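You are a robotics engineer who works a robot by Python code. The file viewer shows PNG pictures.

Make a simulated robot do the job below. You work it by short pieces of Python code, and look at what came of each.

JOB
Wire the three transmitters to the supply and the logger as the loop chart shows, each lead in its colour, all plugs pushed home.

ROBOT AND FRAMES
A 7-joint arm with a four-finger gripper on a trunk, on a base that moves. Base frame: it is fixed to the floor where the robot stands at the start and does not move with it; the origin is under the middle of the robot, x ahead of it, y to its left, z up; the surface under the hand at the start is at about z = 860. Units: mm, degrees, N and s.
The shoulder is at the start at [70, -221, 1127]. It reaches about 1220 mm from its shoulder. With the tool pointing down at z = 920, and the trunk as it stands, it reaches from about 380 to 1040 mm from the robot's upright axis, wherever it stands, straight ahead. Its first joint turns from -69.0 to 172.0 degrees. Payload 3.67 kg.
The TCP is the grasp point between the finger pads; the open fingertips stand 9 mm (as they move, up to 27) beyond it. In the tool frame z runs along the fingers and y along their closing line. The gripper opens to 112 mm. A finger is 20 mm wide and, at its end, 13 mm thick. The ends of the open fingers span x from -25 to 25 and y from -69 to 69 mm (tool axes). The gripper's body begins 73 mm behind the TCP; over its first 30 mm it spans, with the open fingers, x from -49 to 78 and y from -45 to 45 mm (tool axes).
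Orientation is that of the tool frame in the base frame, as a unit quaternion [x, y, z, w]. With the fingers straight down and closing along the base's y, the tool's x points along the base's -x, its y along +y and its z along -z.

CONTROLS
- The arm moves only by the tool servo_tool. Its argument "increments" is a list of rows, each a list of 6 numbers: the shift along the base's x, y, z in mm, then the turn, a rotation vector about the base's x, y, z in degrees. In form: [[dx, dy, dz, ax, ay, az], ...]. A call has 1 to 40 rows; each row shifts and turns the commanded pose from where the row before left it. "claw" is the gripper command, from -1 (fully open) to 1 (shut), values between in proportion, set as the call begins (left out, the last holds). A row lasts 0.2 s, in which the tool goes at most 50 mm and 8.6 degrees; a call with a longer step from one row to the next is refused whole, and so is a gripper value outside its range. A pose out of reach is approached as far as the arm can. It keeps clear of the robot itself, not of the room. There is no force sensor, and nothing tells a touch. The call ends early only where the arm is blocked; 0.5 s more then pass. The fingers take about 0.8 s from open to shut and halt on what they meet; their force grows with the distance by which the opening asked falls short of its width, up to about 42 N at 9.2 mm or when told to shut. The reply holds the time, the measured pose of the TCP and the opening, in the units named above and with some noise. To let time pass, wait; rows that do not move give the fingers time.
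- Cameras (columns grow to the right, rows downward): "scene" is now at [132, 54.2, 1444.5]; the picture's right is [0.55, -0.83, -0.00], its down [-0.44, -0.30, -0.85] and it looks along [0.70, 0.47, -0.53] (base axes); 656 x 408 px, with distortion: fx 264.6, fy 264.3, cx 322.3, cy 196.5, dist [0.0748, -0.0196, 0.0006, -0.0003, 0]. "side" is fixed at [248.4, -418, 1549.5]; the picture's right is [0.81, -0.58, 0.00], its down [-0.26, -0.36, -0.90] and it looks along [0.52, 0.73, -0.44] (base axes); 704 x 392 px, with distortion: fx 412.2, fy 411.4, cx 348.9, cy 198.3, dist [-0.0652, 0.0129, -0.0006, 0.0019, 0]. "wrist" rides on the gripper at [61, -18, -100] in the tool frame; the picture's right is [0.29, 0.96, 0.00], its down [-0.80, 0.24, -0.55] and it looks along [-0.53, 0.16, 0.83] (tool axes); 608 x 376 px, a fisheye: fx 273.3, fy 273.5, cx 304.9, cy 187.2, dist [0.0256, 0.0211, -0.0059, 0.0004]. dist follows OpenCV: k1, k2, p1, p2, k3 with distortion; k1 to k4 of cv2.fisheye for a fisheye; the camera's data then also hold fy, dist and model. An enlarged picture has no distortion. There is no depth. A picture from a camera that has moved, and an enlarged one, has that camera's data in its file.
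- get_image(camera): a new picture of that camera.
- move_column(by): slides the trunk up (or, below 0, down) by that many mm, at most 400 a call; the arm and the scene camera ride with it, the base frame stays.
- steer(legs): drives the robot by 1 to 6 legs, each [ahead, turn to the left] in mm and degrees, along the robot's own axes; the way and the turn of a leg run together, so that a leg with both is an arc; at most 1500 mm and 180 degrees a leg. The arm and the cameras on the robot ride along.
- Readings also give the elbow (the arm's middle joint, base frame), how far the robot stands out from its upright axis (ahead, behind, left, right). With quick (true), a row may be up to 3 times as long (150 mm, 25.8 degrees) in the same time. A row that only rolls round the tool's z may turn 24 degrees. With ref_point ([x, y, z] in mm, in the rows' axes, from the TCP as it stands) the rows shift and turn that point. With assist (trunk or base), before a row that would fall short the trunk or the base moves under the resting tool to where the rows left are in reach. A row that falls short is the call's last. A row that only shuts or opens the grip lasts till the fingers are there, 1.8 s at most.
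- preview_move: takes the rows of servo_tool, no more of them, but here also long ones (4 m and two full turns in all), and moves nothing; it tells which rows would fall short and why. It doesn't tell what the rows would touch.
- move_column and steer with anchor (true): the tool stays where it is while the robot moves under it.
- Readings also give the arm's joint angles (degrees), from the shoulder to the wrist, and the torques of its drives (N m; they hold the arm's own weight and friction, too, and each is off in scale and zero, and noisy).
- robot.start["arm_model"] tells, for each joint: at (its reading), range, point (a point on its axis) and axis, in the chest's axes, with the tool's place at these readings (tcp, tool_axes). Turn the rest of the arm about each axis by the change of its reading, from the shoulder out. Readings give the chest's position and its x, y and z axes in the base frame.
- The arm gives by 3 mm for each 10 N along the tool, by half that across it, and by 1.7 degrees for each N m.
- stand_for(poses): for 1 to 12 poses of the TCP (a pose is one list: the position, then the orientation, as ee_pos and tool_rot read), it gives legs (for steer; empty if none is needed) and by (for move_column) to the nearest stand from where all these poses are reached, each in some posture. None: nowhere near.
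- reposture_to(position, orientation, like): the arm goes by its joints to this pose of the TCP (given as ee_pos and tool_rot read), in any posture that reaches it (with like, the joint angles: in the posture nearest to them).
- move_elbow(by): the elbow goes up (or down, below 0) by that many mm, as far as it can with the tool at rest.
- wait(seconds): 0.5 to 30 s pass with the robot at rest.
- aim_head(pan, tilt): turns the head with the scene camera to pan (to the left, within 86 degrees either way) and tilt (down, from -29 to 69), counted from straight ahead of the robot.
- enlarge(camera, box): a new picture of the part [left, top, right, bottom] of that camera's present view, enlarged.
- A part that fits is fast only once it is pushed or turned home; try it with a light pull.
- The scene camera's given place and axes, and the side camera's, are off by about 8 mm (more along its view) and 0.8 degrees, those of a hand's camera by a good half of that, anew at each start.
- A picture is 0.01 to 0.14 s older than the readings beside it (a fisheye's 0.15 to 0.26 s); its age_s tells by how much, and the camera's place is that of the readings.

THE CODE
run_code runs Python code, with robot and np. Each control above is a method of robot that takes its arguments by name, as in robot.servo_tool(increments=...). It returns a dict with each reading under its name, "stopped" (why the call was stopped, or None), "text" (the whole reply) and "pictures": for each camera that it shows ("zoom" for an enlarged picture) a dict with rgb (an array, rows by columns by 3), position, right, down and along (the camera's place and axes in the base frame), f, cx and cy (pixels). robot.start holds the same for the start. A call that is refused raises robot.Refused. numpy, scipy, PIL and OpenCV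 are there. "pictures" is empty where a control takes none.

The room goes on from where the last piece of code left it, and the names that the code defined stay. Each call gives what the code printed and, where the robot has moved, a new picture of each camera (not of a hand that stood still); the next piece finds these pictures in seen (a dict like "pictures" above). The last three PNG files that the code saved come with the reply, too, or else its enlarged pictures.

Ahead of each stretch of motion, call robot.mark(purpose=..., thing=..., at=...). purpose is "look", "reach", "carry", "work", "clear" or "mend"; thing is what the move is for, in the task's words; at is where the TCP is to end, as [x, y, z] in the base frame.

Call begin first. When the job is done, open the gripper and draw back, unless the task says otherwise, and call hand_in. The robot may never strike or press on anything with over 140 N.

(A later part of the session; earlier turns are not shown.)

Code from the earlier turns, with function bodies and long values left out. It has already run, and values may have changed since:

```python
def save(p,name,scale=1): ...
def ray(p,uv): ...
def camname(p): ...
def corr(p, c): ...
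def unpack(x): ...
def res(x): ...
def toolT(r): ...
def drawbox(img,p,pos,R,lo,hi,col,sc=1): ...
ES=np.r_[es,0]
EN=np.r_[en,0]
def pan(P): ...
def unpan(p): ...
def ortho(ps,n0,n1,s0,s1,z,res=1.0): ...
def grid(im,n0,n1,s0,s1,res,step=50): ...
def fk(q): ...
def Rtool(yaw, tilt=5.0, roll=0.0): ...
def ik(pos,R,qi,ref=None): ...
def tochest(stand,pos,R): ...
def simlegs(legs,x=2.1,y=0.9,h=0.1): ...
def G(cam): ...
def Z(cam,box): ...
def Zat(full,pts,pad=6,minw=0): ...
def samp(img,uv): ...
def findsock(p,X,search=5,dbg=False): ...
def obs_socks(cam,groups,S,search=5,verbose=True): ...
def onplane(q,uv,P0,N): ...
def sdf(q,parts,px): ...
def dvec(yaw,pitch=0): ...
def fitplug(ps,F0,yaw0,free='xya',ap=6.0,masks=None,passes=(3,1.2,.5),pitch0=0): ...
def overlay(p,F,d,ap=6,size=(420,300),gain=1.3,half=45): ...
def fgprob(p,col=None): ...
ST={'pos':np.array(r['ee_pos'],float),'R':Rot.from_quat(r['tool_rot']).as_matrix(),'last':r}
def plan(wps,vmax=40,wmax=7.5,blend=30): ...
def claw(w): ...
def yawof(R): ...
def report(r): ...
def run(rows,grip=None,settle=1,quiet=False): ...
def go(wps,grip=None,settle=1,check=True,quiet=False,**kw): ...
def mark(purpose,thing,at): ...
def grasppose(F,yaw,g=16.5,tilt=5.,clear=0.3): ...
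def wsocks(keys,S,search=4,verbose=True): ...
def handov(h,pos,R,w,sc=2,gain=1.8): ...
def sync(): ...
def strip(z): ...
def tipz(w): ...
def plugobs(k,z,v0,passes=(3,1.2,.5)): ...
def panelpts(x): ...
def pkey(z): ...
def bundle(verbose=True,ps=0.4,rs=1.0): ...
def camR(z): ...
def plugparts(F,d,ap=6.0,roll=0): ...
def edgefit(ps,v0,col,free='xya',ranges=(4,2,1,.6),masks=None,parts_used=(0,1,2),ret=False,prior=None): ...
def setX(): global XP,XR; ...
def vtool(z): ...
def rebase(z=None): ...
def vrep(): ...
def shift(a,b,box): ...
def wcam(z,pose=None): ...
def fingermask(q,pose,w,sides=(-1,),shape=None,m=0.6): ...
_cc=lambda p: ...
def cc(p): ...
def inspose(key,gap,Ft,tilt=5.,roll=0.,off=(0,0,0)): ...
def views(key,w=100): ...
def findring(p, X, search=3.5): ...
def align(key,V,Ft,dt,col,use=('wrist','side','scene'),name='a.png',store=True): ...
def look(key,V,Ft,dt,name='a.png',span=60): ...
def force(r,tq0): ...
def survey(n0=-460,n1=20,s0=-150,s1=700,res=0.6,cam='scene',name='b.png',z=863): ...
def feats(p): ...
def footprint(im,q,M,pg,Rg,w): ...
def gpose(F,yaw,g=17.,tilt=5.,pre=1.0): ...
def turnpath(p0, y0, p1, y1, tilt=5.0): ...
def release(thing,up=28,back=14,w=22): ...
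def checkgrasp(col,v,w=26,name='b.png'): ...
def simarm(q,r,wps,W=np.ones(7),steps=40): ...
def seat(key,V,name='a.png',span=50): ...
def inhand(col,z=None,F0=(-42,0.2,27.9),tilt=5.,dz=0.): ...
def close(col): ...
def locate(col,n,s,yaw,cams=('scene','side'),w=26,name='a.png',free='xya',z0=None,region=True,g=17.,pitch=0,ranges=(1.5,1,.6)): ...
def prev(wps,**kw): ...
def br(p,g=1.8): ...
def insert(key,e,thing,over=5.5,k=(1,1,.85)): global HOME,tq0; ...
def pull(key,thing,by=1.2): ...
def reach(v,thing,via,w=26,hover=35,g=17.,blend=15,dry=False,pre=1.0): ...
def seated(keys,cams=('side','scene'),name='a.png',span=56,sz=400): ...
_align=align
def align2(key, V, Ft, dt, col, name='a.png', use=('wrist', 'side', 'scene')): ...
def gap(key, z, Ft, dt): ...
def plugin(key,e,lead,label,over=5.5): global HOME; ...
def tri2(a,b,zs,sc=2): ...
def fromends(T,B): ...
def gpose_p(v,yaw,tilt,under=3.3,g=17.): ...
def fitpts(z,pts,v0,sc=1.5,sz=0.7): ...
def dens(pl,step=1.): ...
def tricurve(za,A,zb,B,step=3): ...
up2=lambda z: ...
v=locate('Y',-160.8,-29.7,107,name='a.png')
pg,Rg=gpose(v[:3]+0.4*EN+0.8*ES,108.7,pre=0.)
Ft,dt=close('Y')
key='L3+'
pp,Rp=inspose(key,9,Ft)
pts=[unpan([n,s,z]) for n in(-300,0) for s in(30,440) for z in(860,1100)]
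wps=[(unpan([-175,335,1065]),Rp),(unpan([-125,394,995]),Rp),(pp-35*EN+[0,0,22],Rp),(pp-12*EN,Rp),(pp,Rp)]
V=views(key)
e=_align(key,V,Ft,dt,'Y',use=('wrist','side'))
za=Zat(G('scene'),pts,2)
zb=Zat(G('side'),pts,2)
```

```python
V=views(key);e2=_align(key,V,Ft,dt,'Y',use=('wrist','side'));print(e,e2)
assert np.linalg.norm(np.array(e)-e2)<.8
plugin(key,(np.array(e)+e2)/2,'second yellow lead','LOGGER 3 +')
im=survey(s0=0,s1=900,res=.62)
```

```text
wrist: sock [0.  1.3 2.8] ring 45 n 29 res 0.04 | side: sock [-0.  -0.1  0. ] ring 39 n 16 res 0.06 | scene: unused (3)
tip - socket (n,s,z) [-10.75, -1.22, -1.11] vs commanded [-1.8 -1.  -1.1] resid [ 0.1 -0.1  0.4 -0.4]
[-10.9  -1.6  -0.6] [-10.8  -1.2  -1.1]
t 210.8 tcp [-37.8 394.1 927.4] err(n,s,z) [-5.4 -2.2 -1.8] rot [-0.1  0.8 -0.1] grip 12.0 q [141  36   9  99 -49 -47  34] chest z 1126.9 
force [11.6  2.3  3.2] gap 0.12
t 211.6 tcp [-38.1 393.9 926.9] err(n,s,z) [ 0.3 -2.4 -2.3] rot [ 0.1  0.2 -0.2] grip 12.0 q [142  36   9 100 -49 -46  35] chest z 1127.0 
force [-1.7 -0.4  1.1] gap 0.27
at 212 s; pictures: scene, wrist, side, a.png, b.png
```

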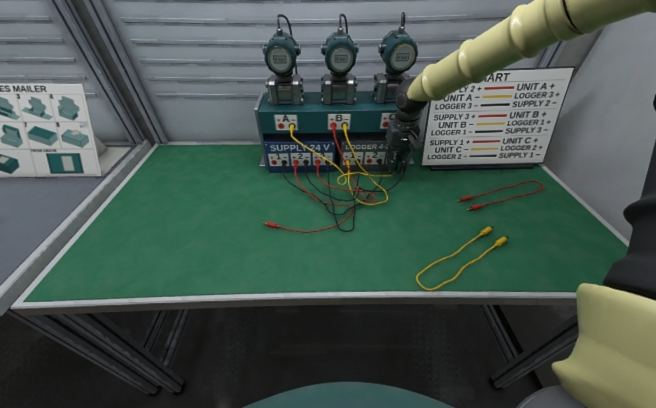

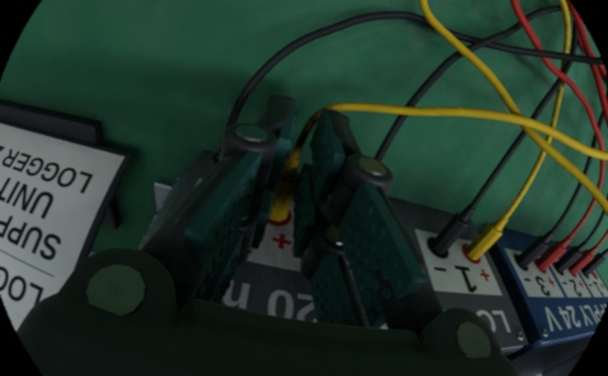

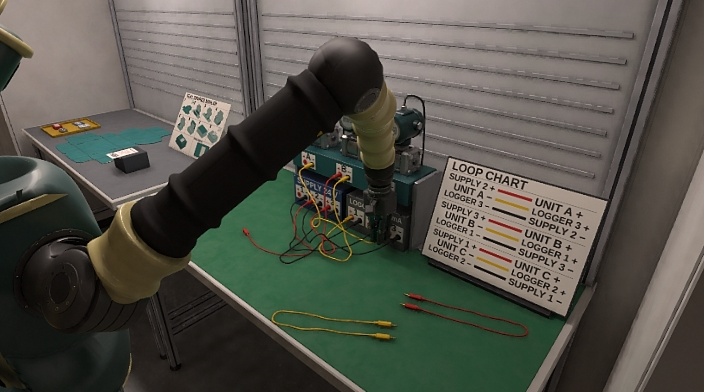

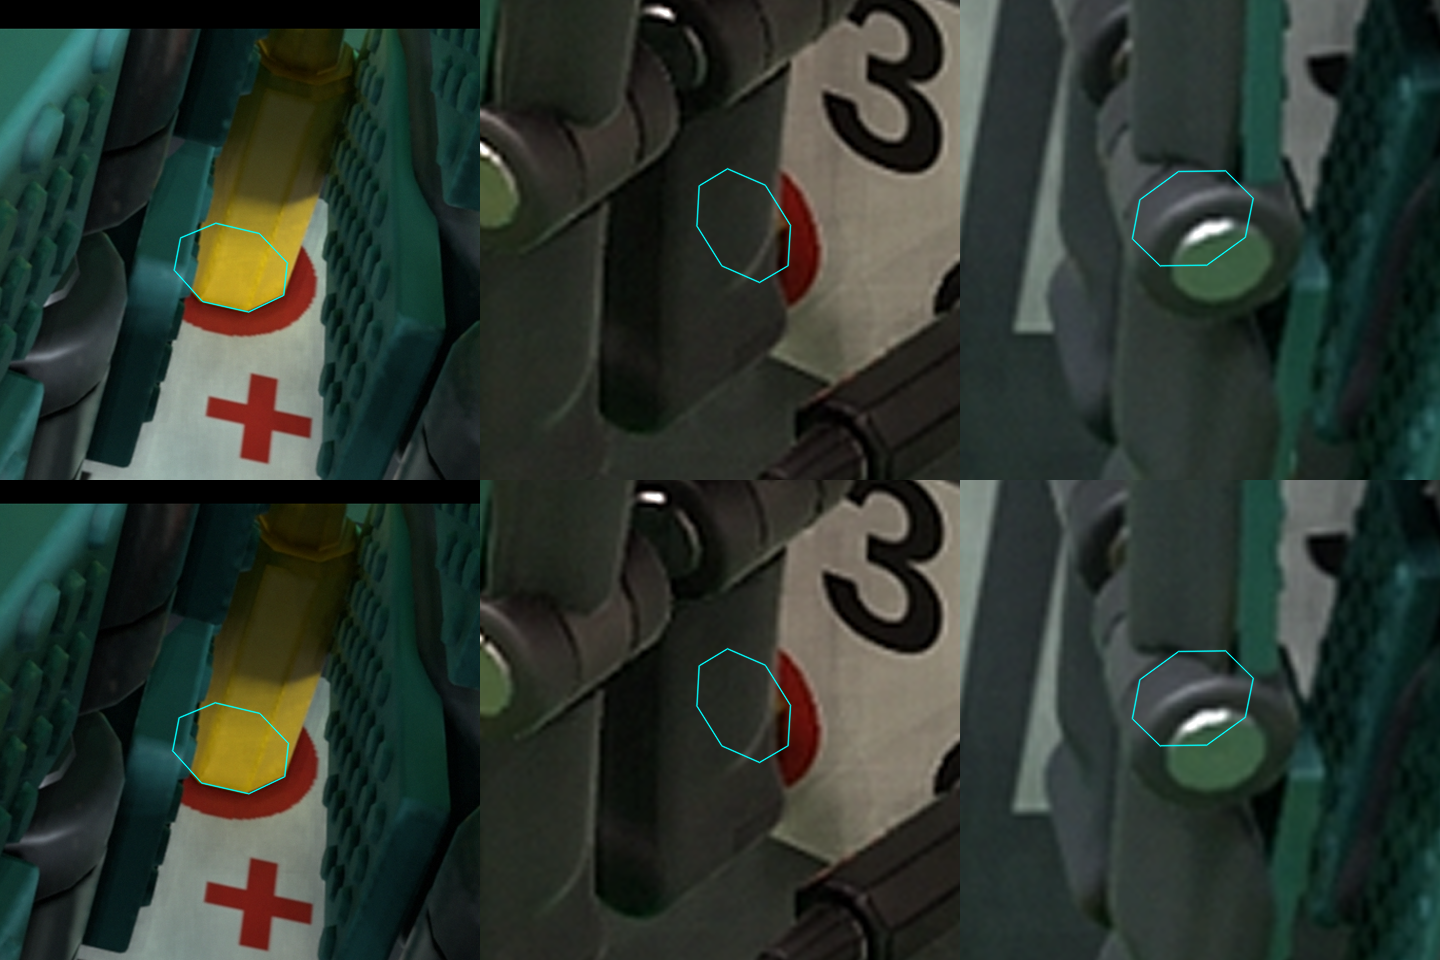

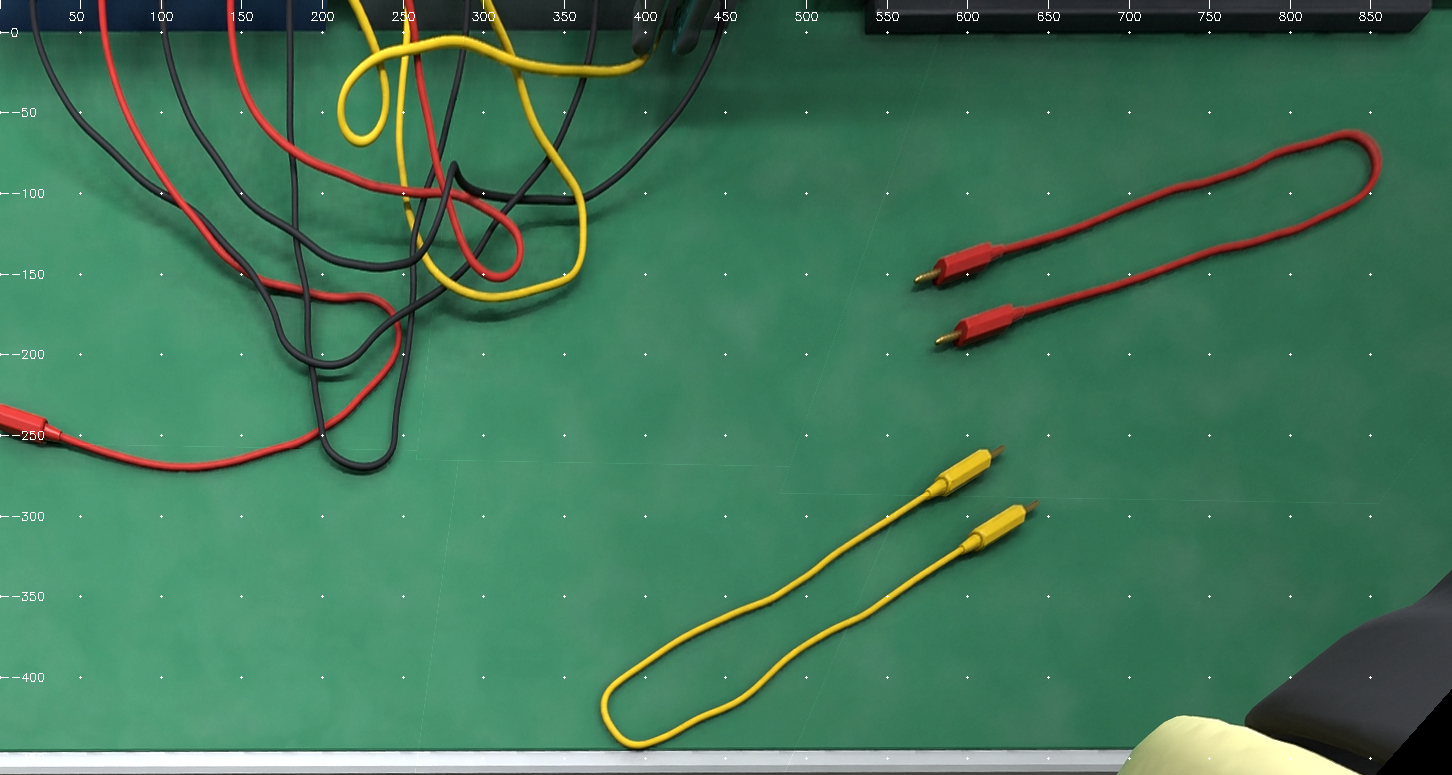

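```python
v=locate('Y',-270,608,-58,name='a.png')
pg,Rg=gpose(v[:3],v[3]);print(pan(pg))
p1_=ST['pos']+[0,0,30]-14*EN
via=[(p1_,ST['R']),(unpan([-130,450,975]),Rtool(-15))]
reach(v,'',via,dry=True,hover=40)
```

```text
plug [-267.9  606.7  865.6] yaw -58.7 pitch 0.0 roll 0.0 res 0.13 | each [([-267.8, 606.3], -58.4), ([-268.0, 606.9], -58.5)]
[-290.9  568.8  888.8]
(12, 'every row is in reach')
(array([146.,  36.,   8., 102., -49., -48.,  35.]), array([-418.,  586., 1456.]))
(array([157.,  36.,  -3., 112., -49., -44.,  48.]), array([-484.,  608., 1500.]))
(array([166.,  28., -30., 130., -46., -27.,  79.]), array([-555.,  579., 1558.]))
(array([161.,  28., -30., 130., -47., -22.,  80.]), array([-520.,  570., 1544.]))
at 212 s; pictures: scene, wrist, side, a.png
```

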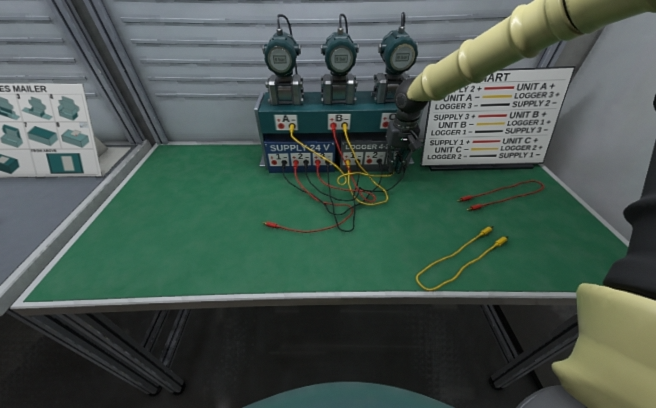

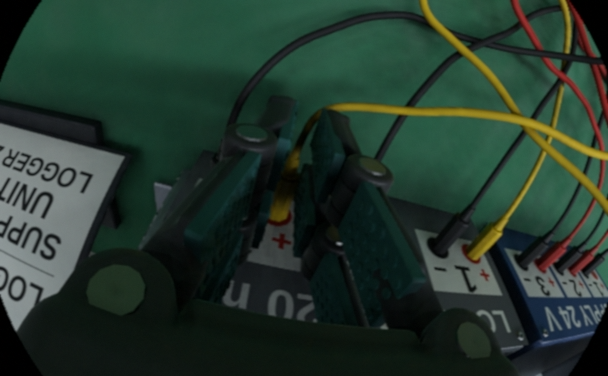

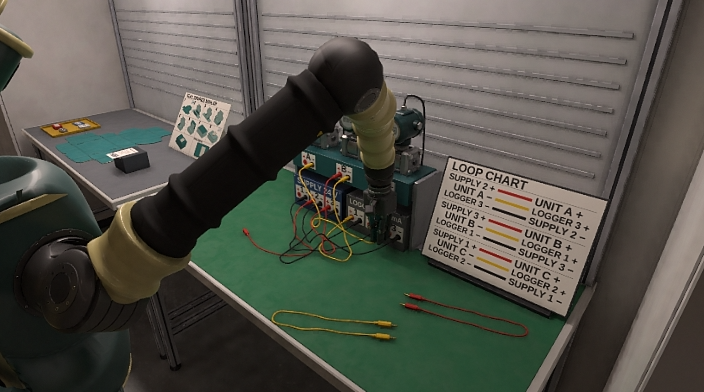

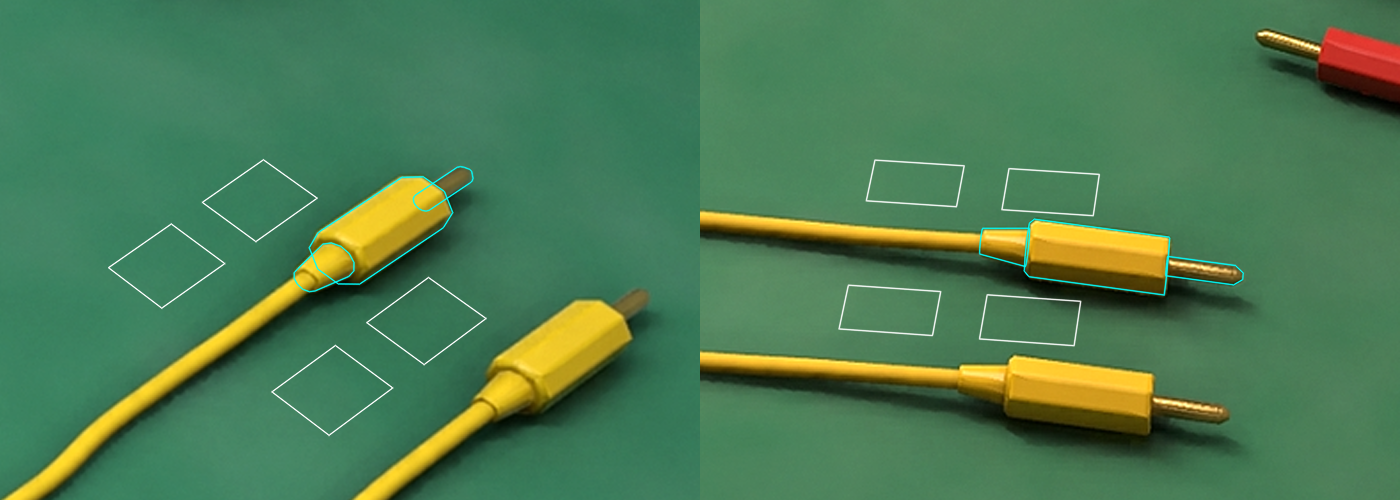

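```python
p1_=ST['pos']+[0,0,34]-9*EN
via=[(p1_,ST['R']),(unpan([-120,455,985]),Rtool(-15))]
release('second yellow lead, plug in LOGGER 3 +',w=21,up=34,back=9)
reach(v,'third yellow lead, first plug (for LOGGER 2 +)',via,hover=40,blend=15)
u,Ft0=checkgrasp('Y',v)
pts=[unpan([n,s,z]) for n in(-200,0) for s in(190,440) for z in(860,1050)]
za=Zat(G('scene'),pts,2);zb=Zat(G('side'),pts,2);save(up2(za),'a.png');save(up2(zb),'c.png')
```

```text
t 216.0 tcp [-291.3  567.2  889.6] err(n,s,z) [-0.4 -1.6  0.8] rot [ 0.2  0.3 -0. ] grip 26.0 q [161  29 -29 130 -49 -22  82] chest z 1126.2 
elbow [-517.2  576.9 1538.9]
plug in open hand [-45.1  -0.8  28.2] dyaw 0.5 res 0.06 164 shift [0.9 3.1 0. ]
at 216 s; pictures: scene, wrist, side, b.png, a.png, c.png
```

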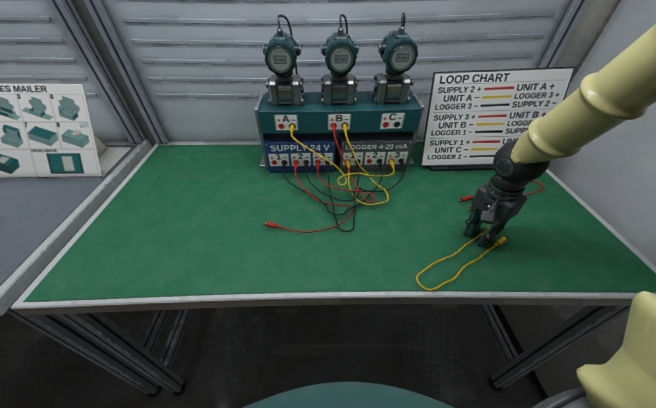

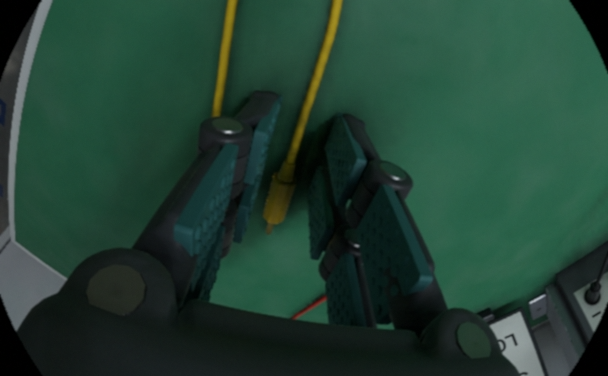

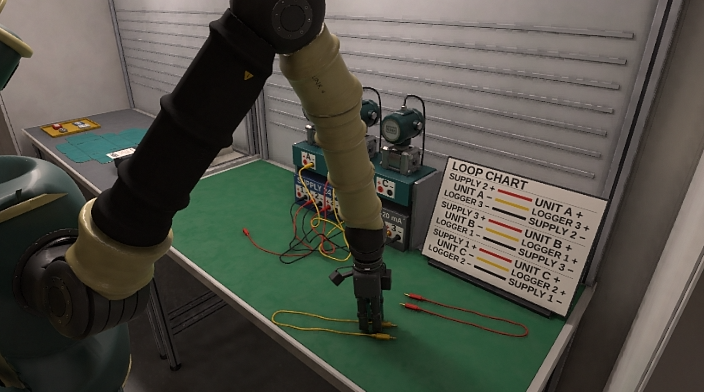

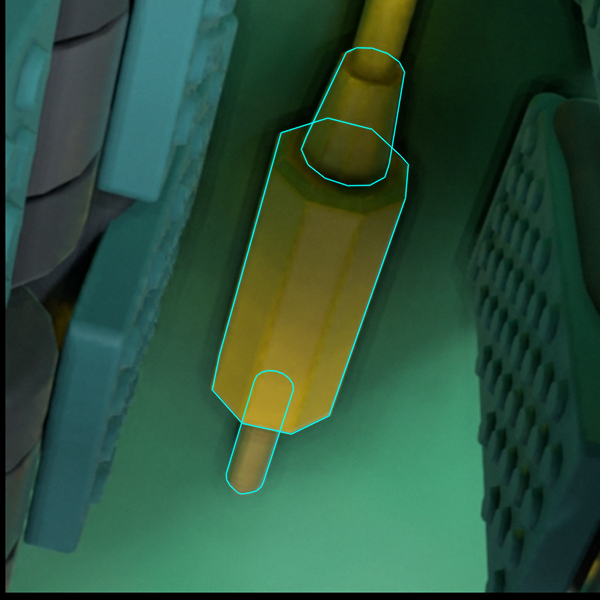

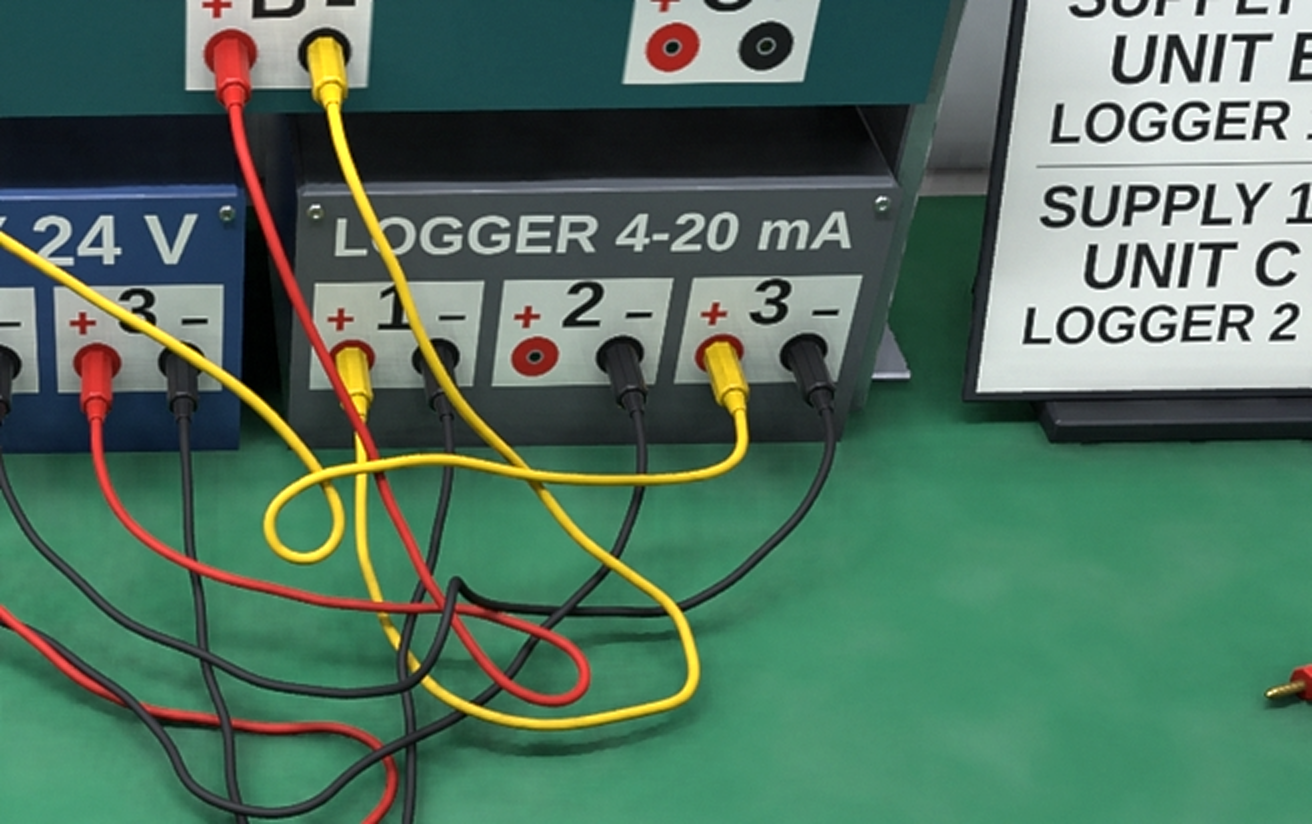

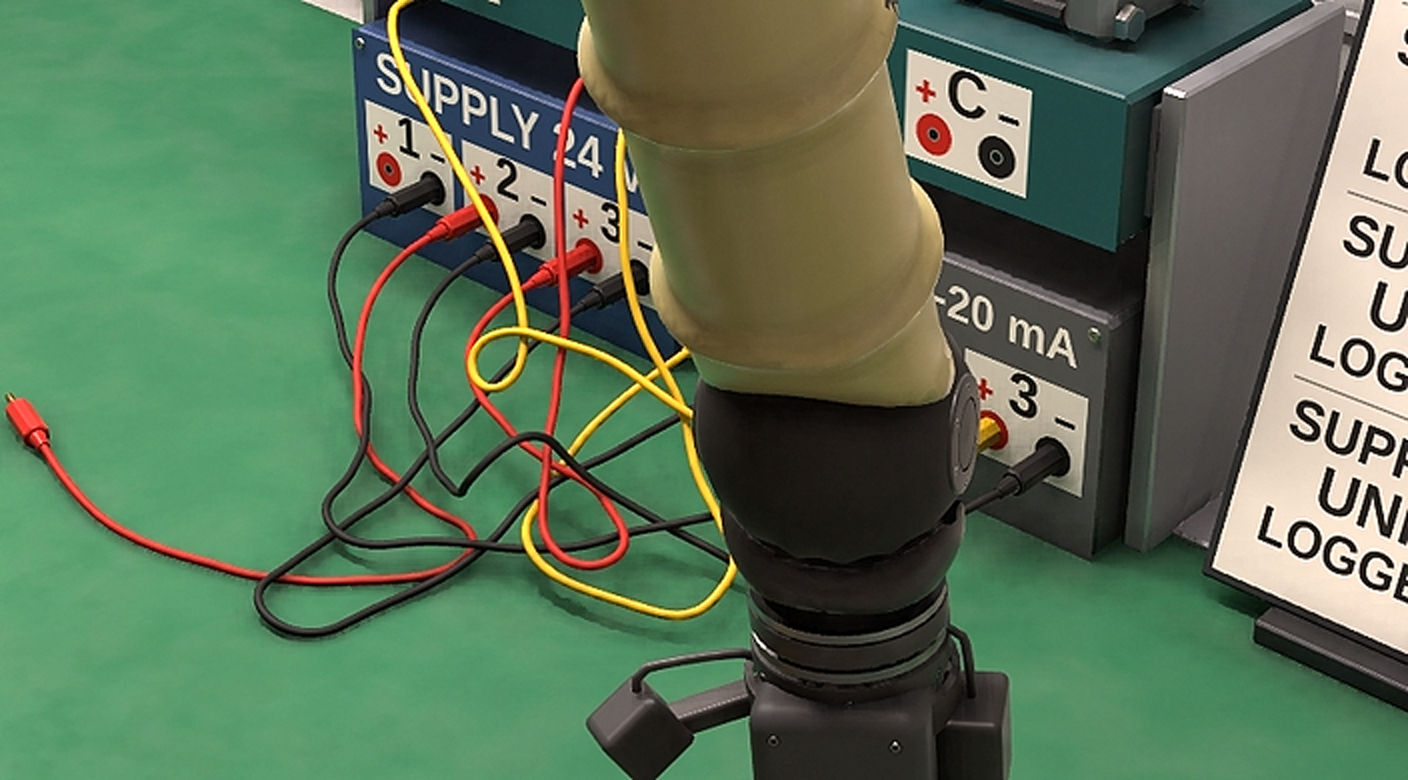

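```python
for a,b in [((530,475),(678,402)),((380,465),(566,337)),((325,472),(524,331)),((688,700),(690,612)),((697,660),(730,580))]:
    P,e_=tri2(a,b,(za,zb));print(pan(P),e_)
A=np.array([(270,520),(290,487),(325,472),(380,465),(440,459),(490,465),(545,477)])/2
B=np.array([(472,360),(490,335),(524,331),(566,337),(620,362),(660,388),(693,415)])/2
print(np.array([pan(p) for p in dens(tricurve(za,A,zb,B,2),12)]).round())
# B- cable
A=np.array([(370,220),(405,290),(435,370),(480,430),(530,475),(580,535),(660,590),(690,640),(690,697),(620,715),(540,722)])/2
B=np.array([(621,140),(622,230),(635,300),(660,365),(682,405),(695,470),(722,540),(732,575),(690,612),(620,600),(560,575)])/2
print(np.array([pan(p) for p in dens(tricurve(za,A,zb,B,2),15)]).round())
qa=cc(za)
for uv in [(545,477),(600,481),(640,481),(700,474),(735,455)]:
    o,d=ray(qa,np.array(uv)/2);print(uv,[pan(o+d*(zz-o[2])/d[2]).round() for zz in(900,910,920,930)])
```

```text
[-99.8 300.8 927. ] [0.8, 0.8]
[-112.5  244.5  942.9] [1.5, 1.5]
[-118.4  224.8  942.6] [0.1, 0.1]
[-154.4  356.4  868.3] [2.5, 2.5]
[-136.9  361.9  875.4] [5.2, 5.2]
[[-130.  206.  928.]
 [-124.  211.  937.]
 [-119.  220.  940.]
 [-120.  231.  945.]
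 [-125.  240.  950.]
 [-124.  251.  951.]
 [-118.  261.  948.]
 [-110.  266.  942.]
 [-101.  268.  935.]
 [ -96.  277.  929.]
 [ -96.  289.  927.]
 [ -96.  300.  924.]]
[[ -72.  240. 1020.]
 [ -75.  245. 1007.]
 [ -82.  252.  996.]
 [ -86.  257.  983.]
 [ -88.  263.  969.]
 [ -91.  271.  957.]
 [ -92.  280.  945.]
 [ -95.  290.  934.]
 [ -97.  301.  924.]
 [-103.  311.  915.]
 [-109.  320.  905.]
 [-116.  332.  900.]
 [-122.  344.  894.]
 [-126.  354.  883.]
 [-136.  359.  876.]
 [-150.  358.  872.]
 [-164.  354.  876.]
 [-169.  341.  876.]
 [-174.  328.  877.]
 [-177.  313.  878.]]
(545, 477) [array([-68., 314., 900.]), array([-81., 311., 910.]), array([-94., 308., 920.]), array([-107.,  305.,  930.])]
(600, 481) [array([-71., 334., 900.]), array([-84., 331., 910.]), array([-97., 328., 920.]), array([-109.,  324.,  930.])]
(640, 481) [array([-71., 350., 900.]), array([-84., 346., 910.]), array([-97., 342., 920.]), array([-110.,  338.,  930.])]
(700, 474) [array([-67., 373., 900.]), array([-80., 369., 910.]), array([-93., 365., 920.]), array([-106.,  361.,  930.])]
(735, 455) [array([-56., 389., 900.]), array([-69., 384., 910.]), array([-82., 380., 920.]), array([-95., 375., 930.])]
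at 216 s; pictures: none, as the robot has not moved
```

```python
run([np.r_[3.2*dvec(v[3])+[0,0,.3],0,0,0]],settle=0,quiet=True)
Ft,dt=close('Y')
key='L2+';pp,Rp=inspose(key,8,Ft);print(pan(pp))
mark('carry','third yellow lead, plug to LOGGER 2 +',pp)
wps=[(ST['pos']+[0,0,48],Rtool(-52)),(unpan([-175,440,1005]),Rtool(-15)),(pp-10*EN+[0,0,72]+6*ES,Rp),(pp-1*EN+[0,0,38],Rp),(pp,Rp)]
print(prev(wps,vmax=30,blend=16));assert 'every row' in prev(wps,vmax=30,blend=16)[1]
r=go(wps,vmax=30,blend=16,settle=2)
V=views(key);e=_align(key,V,Ft,dt,'Y',use=('wrist','side'))
pts=[unpan([n,s,z]) for n in(-200,0) for s in(190,440) for z in(860,1050)]
zb=Zat(G('side'),pts,2);save(up2(zb),'b.png')
```

```text
t 217.3 tcp [-289.2  571.1  889.5] err(n,s,z) [ 0.1 -0.5  0.4] rot [ 0.1  0.1 -0.2] grip 12.0 q [161  29 -30 130 -49 -22  82] chest z 1126.2 
in hand F [-41.71, 0.36, 27.94] yaw 0.66 res 0.09 84
[-62.4 320.8 928.5]
(17, 'every row is in reach')
t 221.4 tcp [-61.7 320.3 925.7] err(n,s,z) [ 0.7 -0.5 -2.8] rot [ 0.1  0.2 -0.2] grip 12.0 q [141  29  10 104 -47 -42  41] chest z 1126.5 
wrist: sock [-0.   1.4  2.6] ring 42 n 29 res 0.06 | side: sock [ 0.  -0.2 -0.1] ring 38 n 27 res 0.08 | scene: unused (0)
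tip - socket (n,s,z) [-8.77, -1.07, -1.7] vs commanded [-0.8 -0.9 -1.7] resid [ 0.  -0.2  0.3 -0.6]
at 221 s; pictures: scene, wrist, side, c.png, a.png, b.png
```

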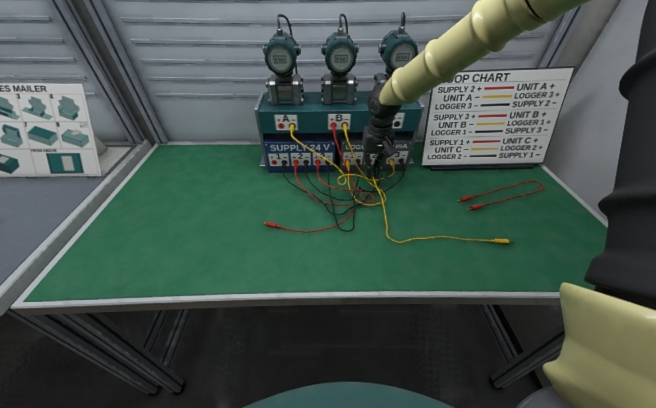

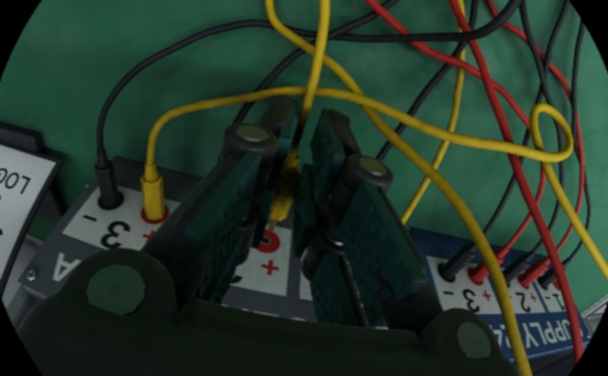

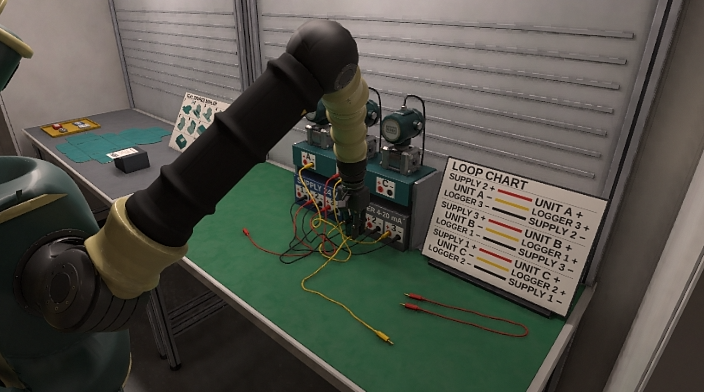

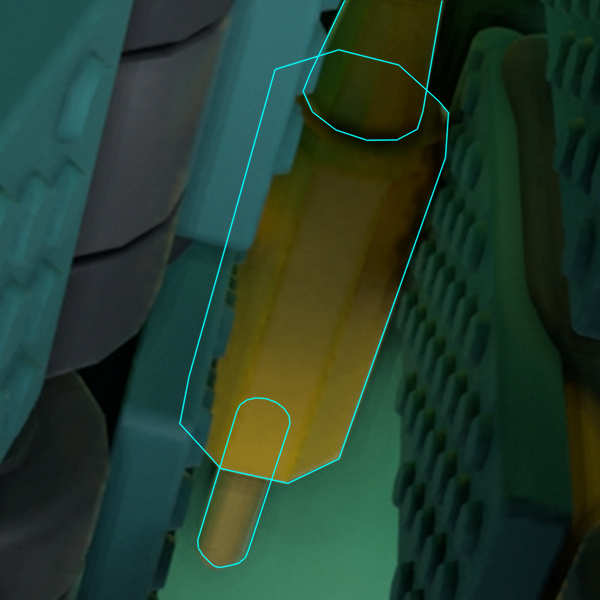

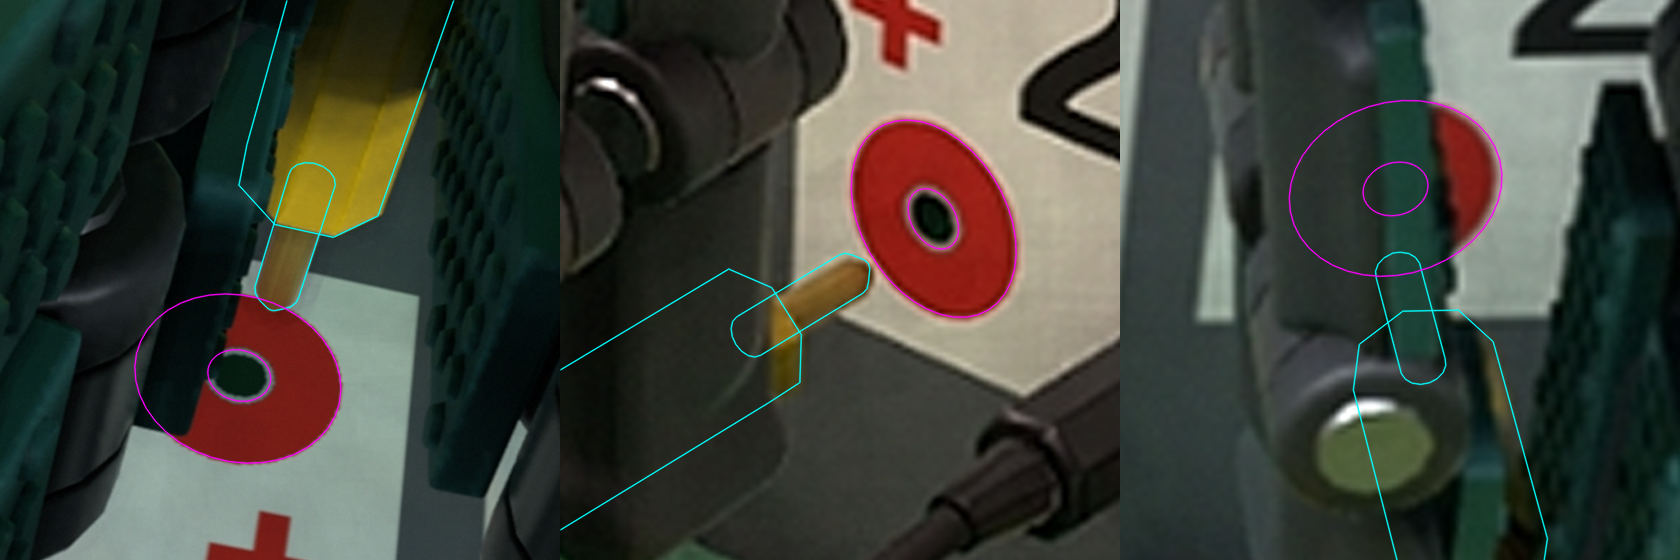

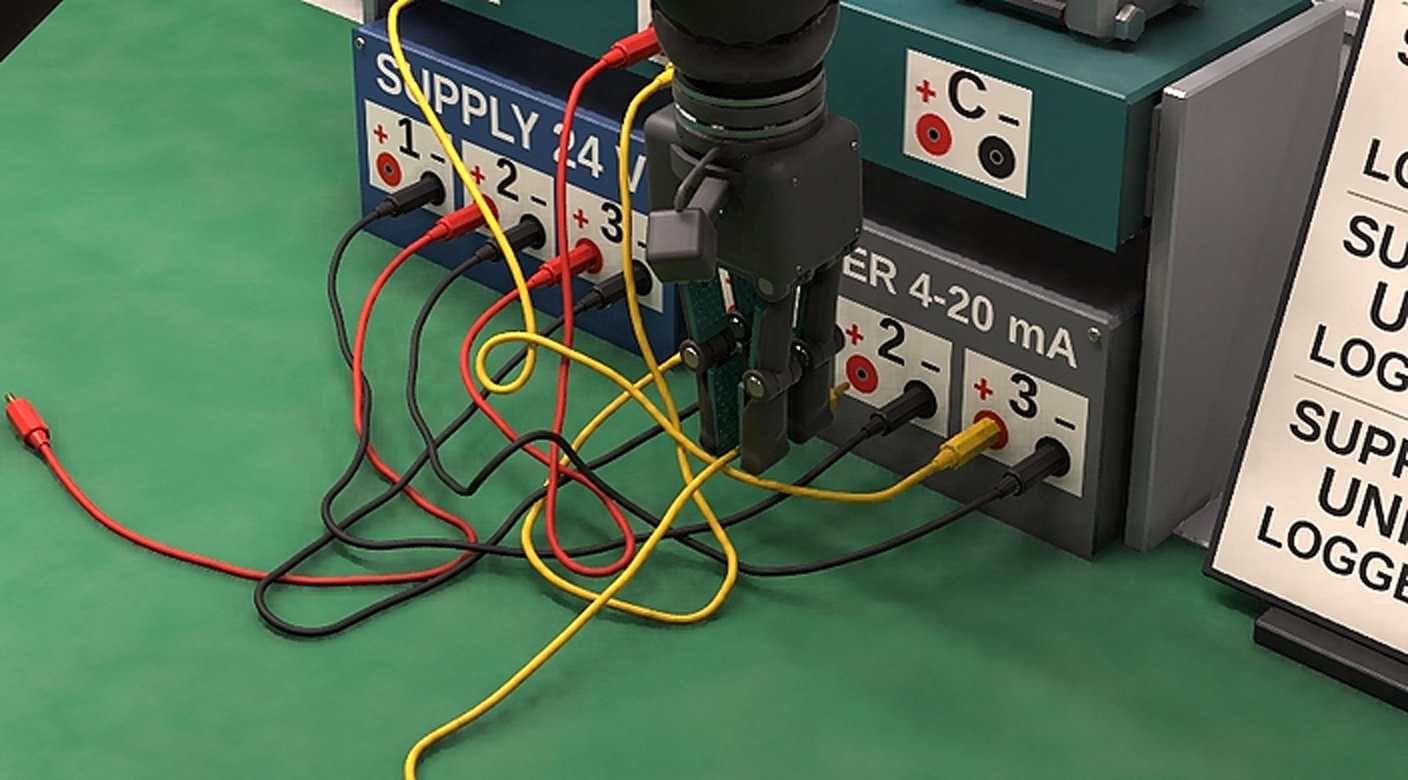

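```python
plugin(key,e,'third yellow lead','LOGGER 2 +')
im=survey(s0=0,s1=900,res=.62)
```

```text
t 223.3 tcp [-38.5 321.4 927.8] err(n,s,z) [-6.  -0.5 -2.1] rot [-0.2  0.6  0.2] grip 12.0 q [139  29  12  99 -45 -45  38] chest z 1127.1 
force [15.4  3.7  3.4] gap 0.02
t 224.1 tcp [-39.2 322.1 926.9] err(n,s,z) [-0.   0.3 -3. ] rot [ 0.  -0.2  0.1] grip 12.0 q [139  29  11 100 -46 -44  38] chest z 1126.8 
force [-3.9 -1.5 -0. ] gap 0.27
at 224 s; pictures: scene, wrist, side, a.png, b.png
```

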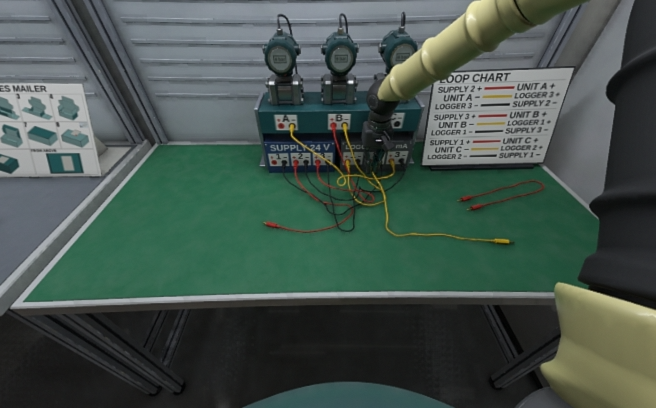

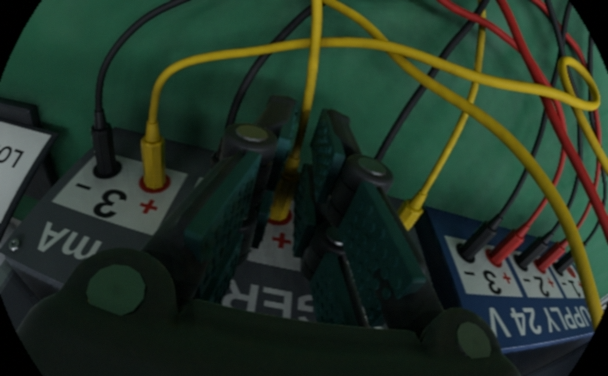

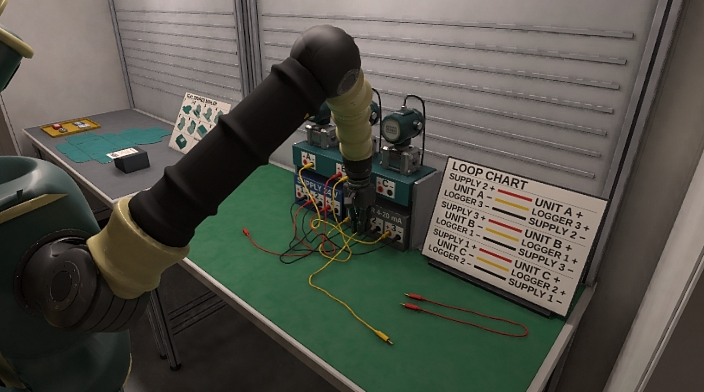

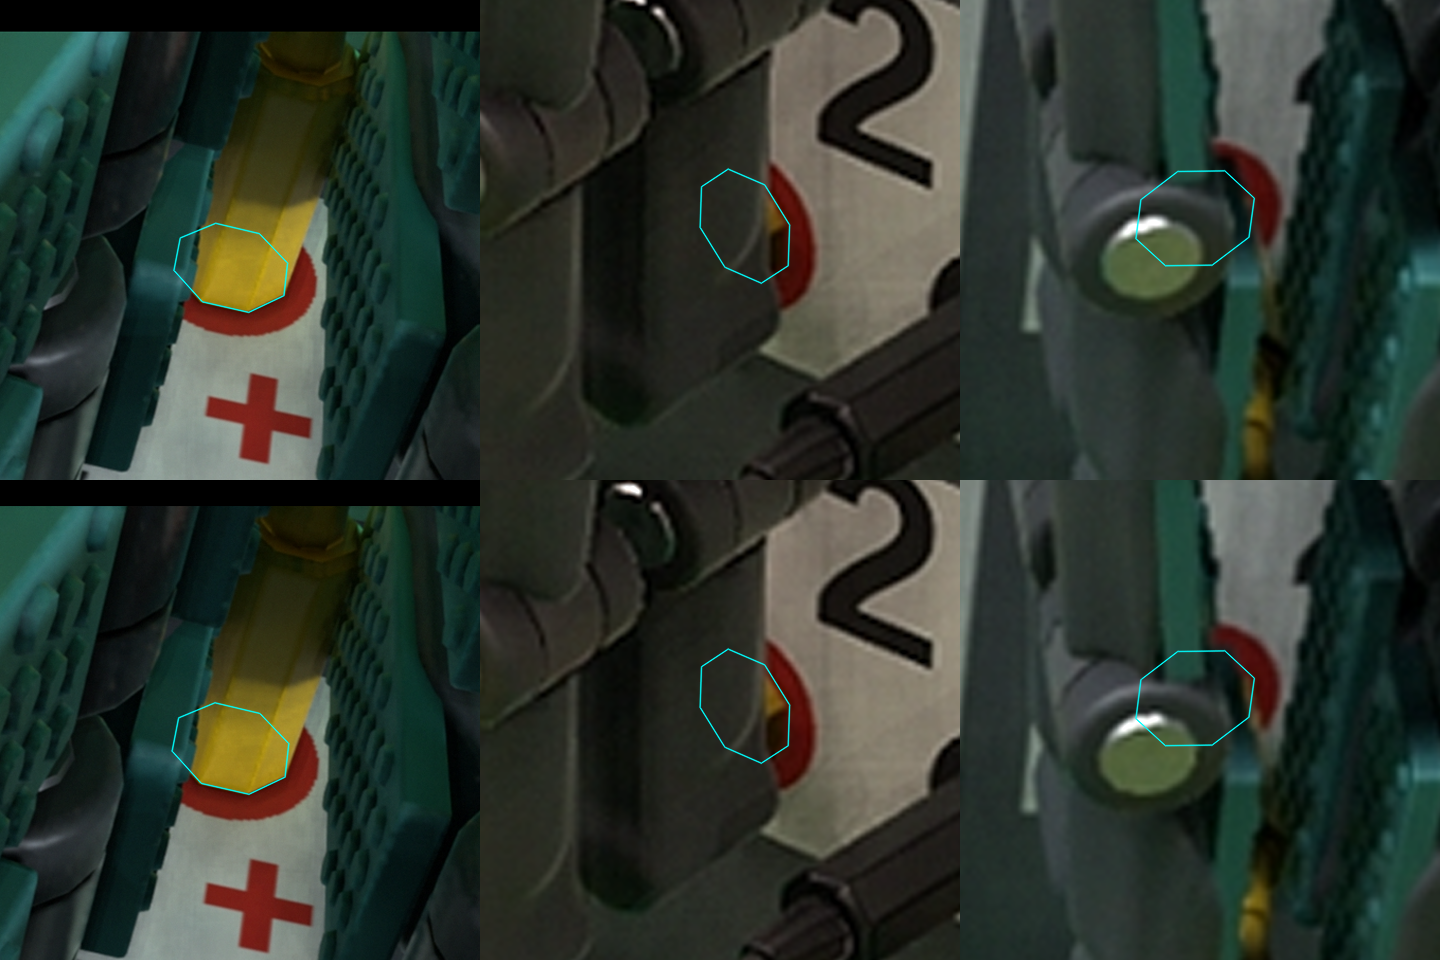

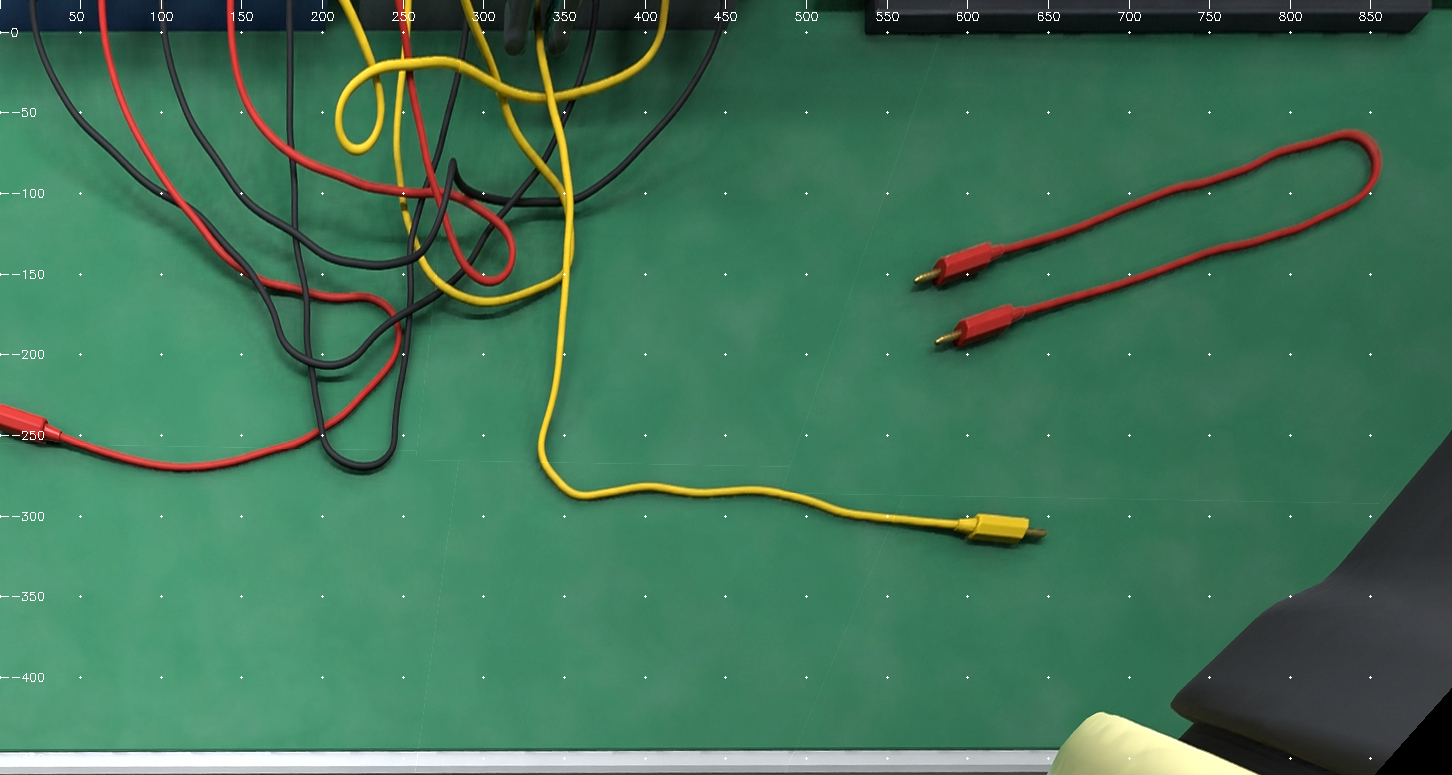

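```python
v=locate('Y',-312,632,-97,name='a.png')
pg,Rg=gpose(v[:3],v[3]);print(pan(pg))
p1_=ST['pos']+[0,0,36]-10*EN
via=[(p1_,ST['R']),(unpan([-130,400,990]),Rtool(-25))]
reach(v,'',via,dry=True,hover=40)
```

```text
plug [-311.3  630.3  865.6] yaw -96.0 pitch 0.0 roll 0.0 res 0.1 | each [([-311.1, 630.1], -96.0), ([-311.6, 630.7], -96.1)]
[-306.7  586.3  888.8]
(16, 'every row is in reach')
(array([143.,  29.,  11., 101., -45., -47.,  38.]), array([-399.,  527., 1470.]))
(array([155.,  28.,  -2., 113., -42., -42.,  57.]), array([-476.,  543., 1529.]))
(array([162.,  21., -34., 129., -27., -25.,  97.]), array([-530.,  517., 1572.]))
(array([158.,  22., -34., 129., -27., -20.,  98.]), array([-498.,  518., 1554.]))
at 224 s; pictures: scene, wrist, side, a.png
```

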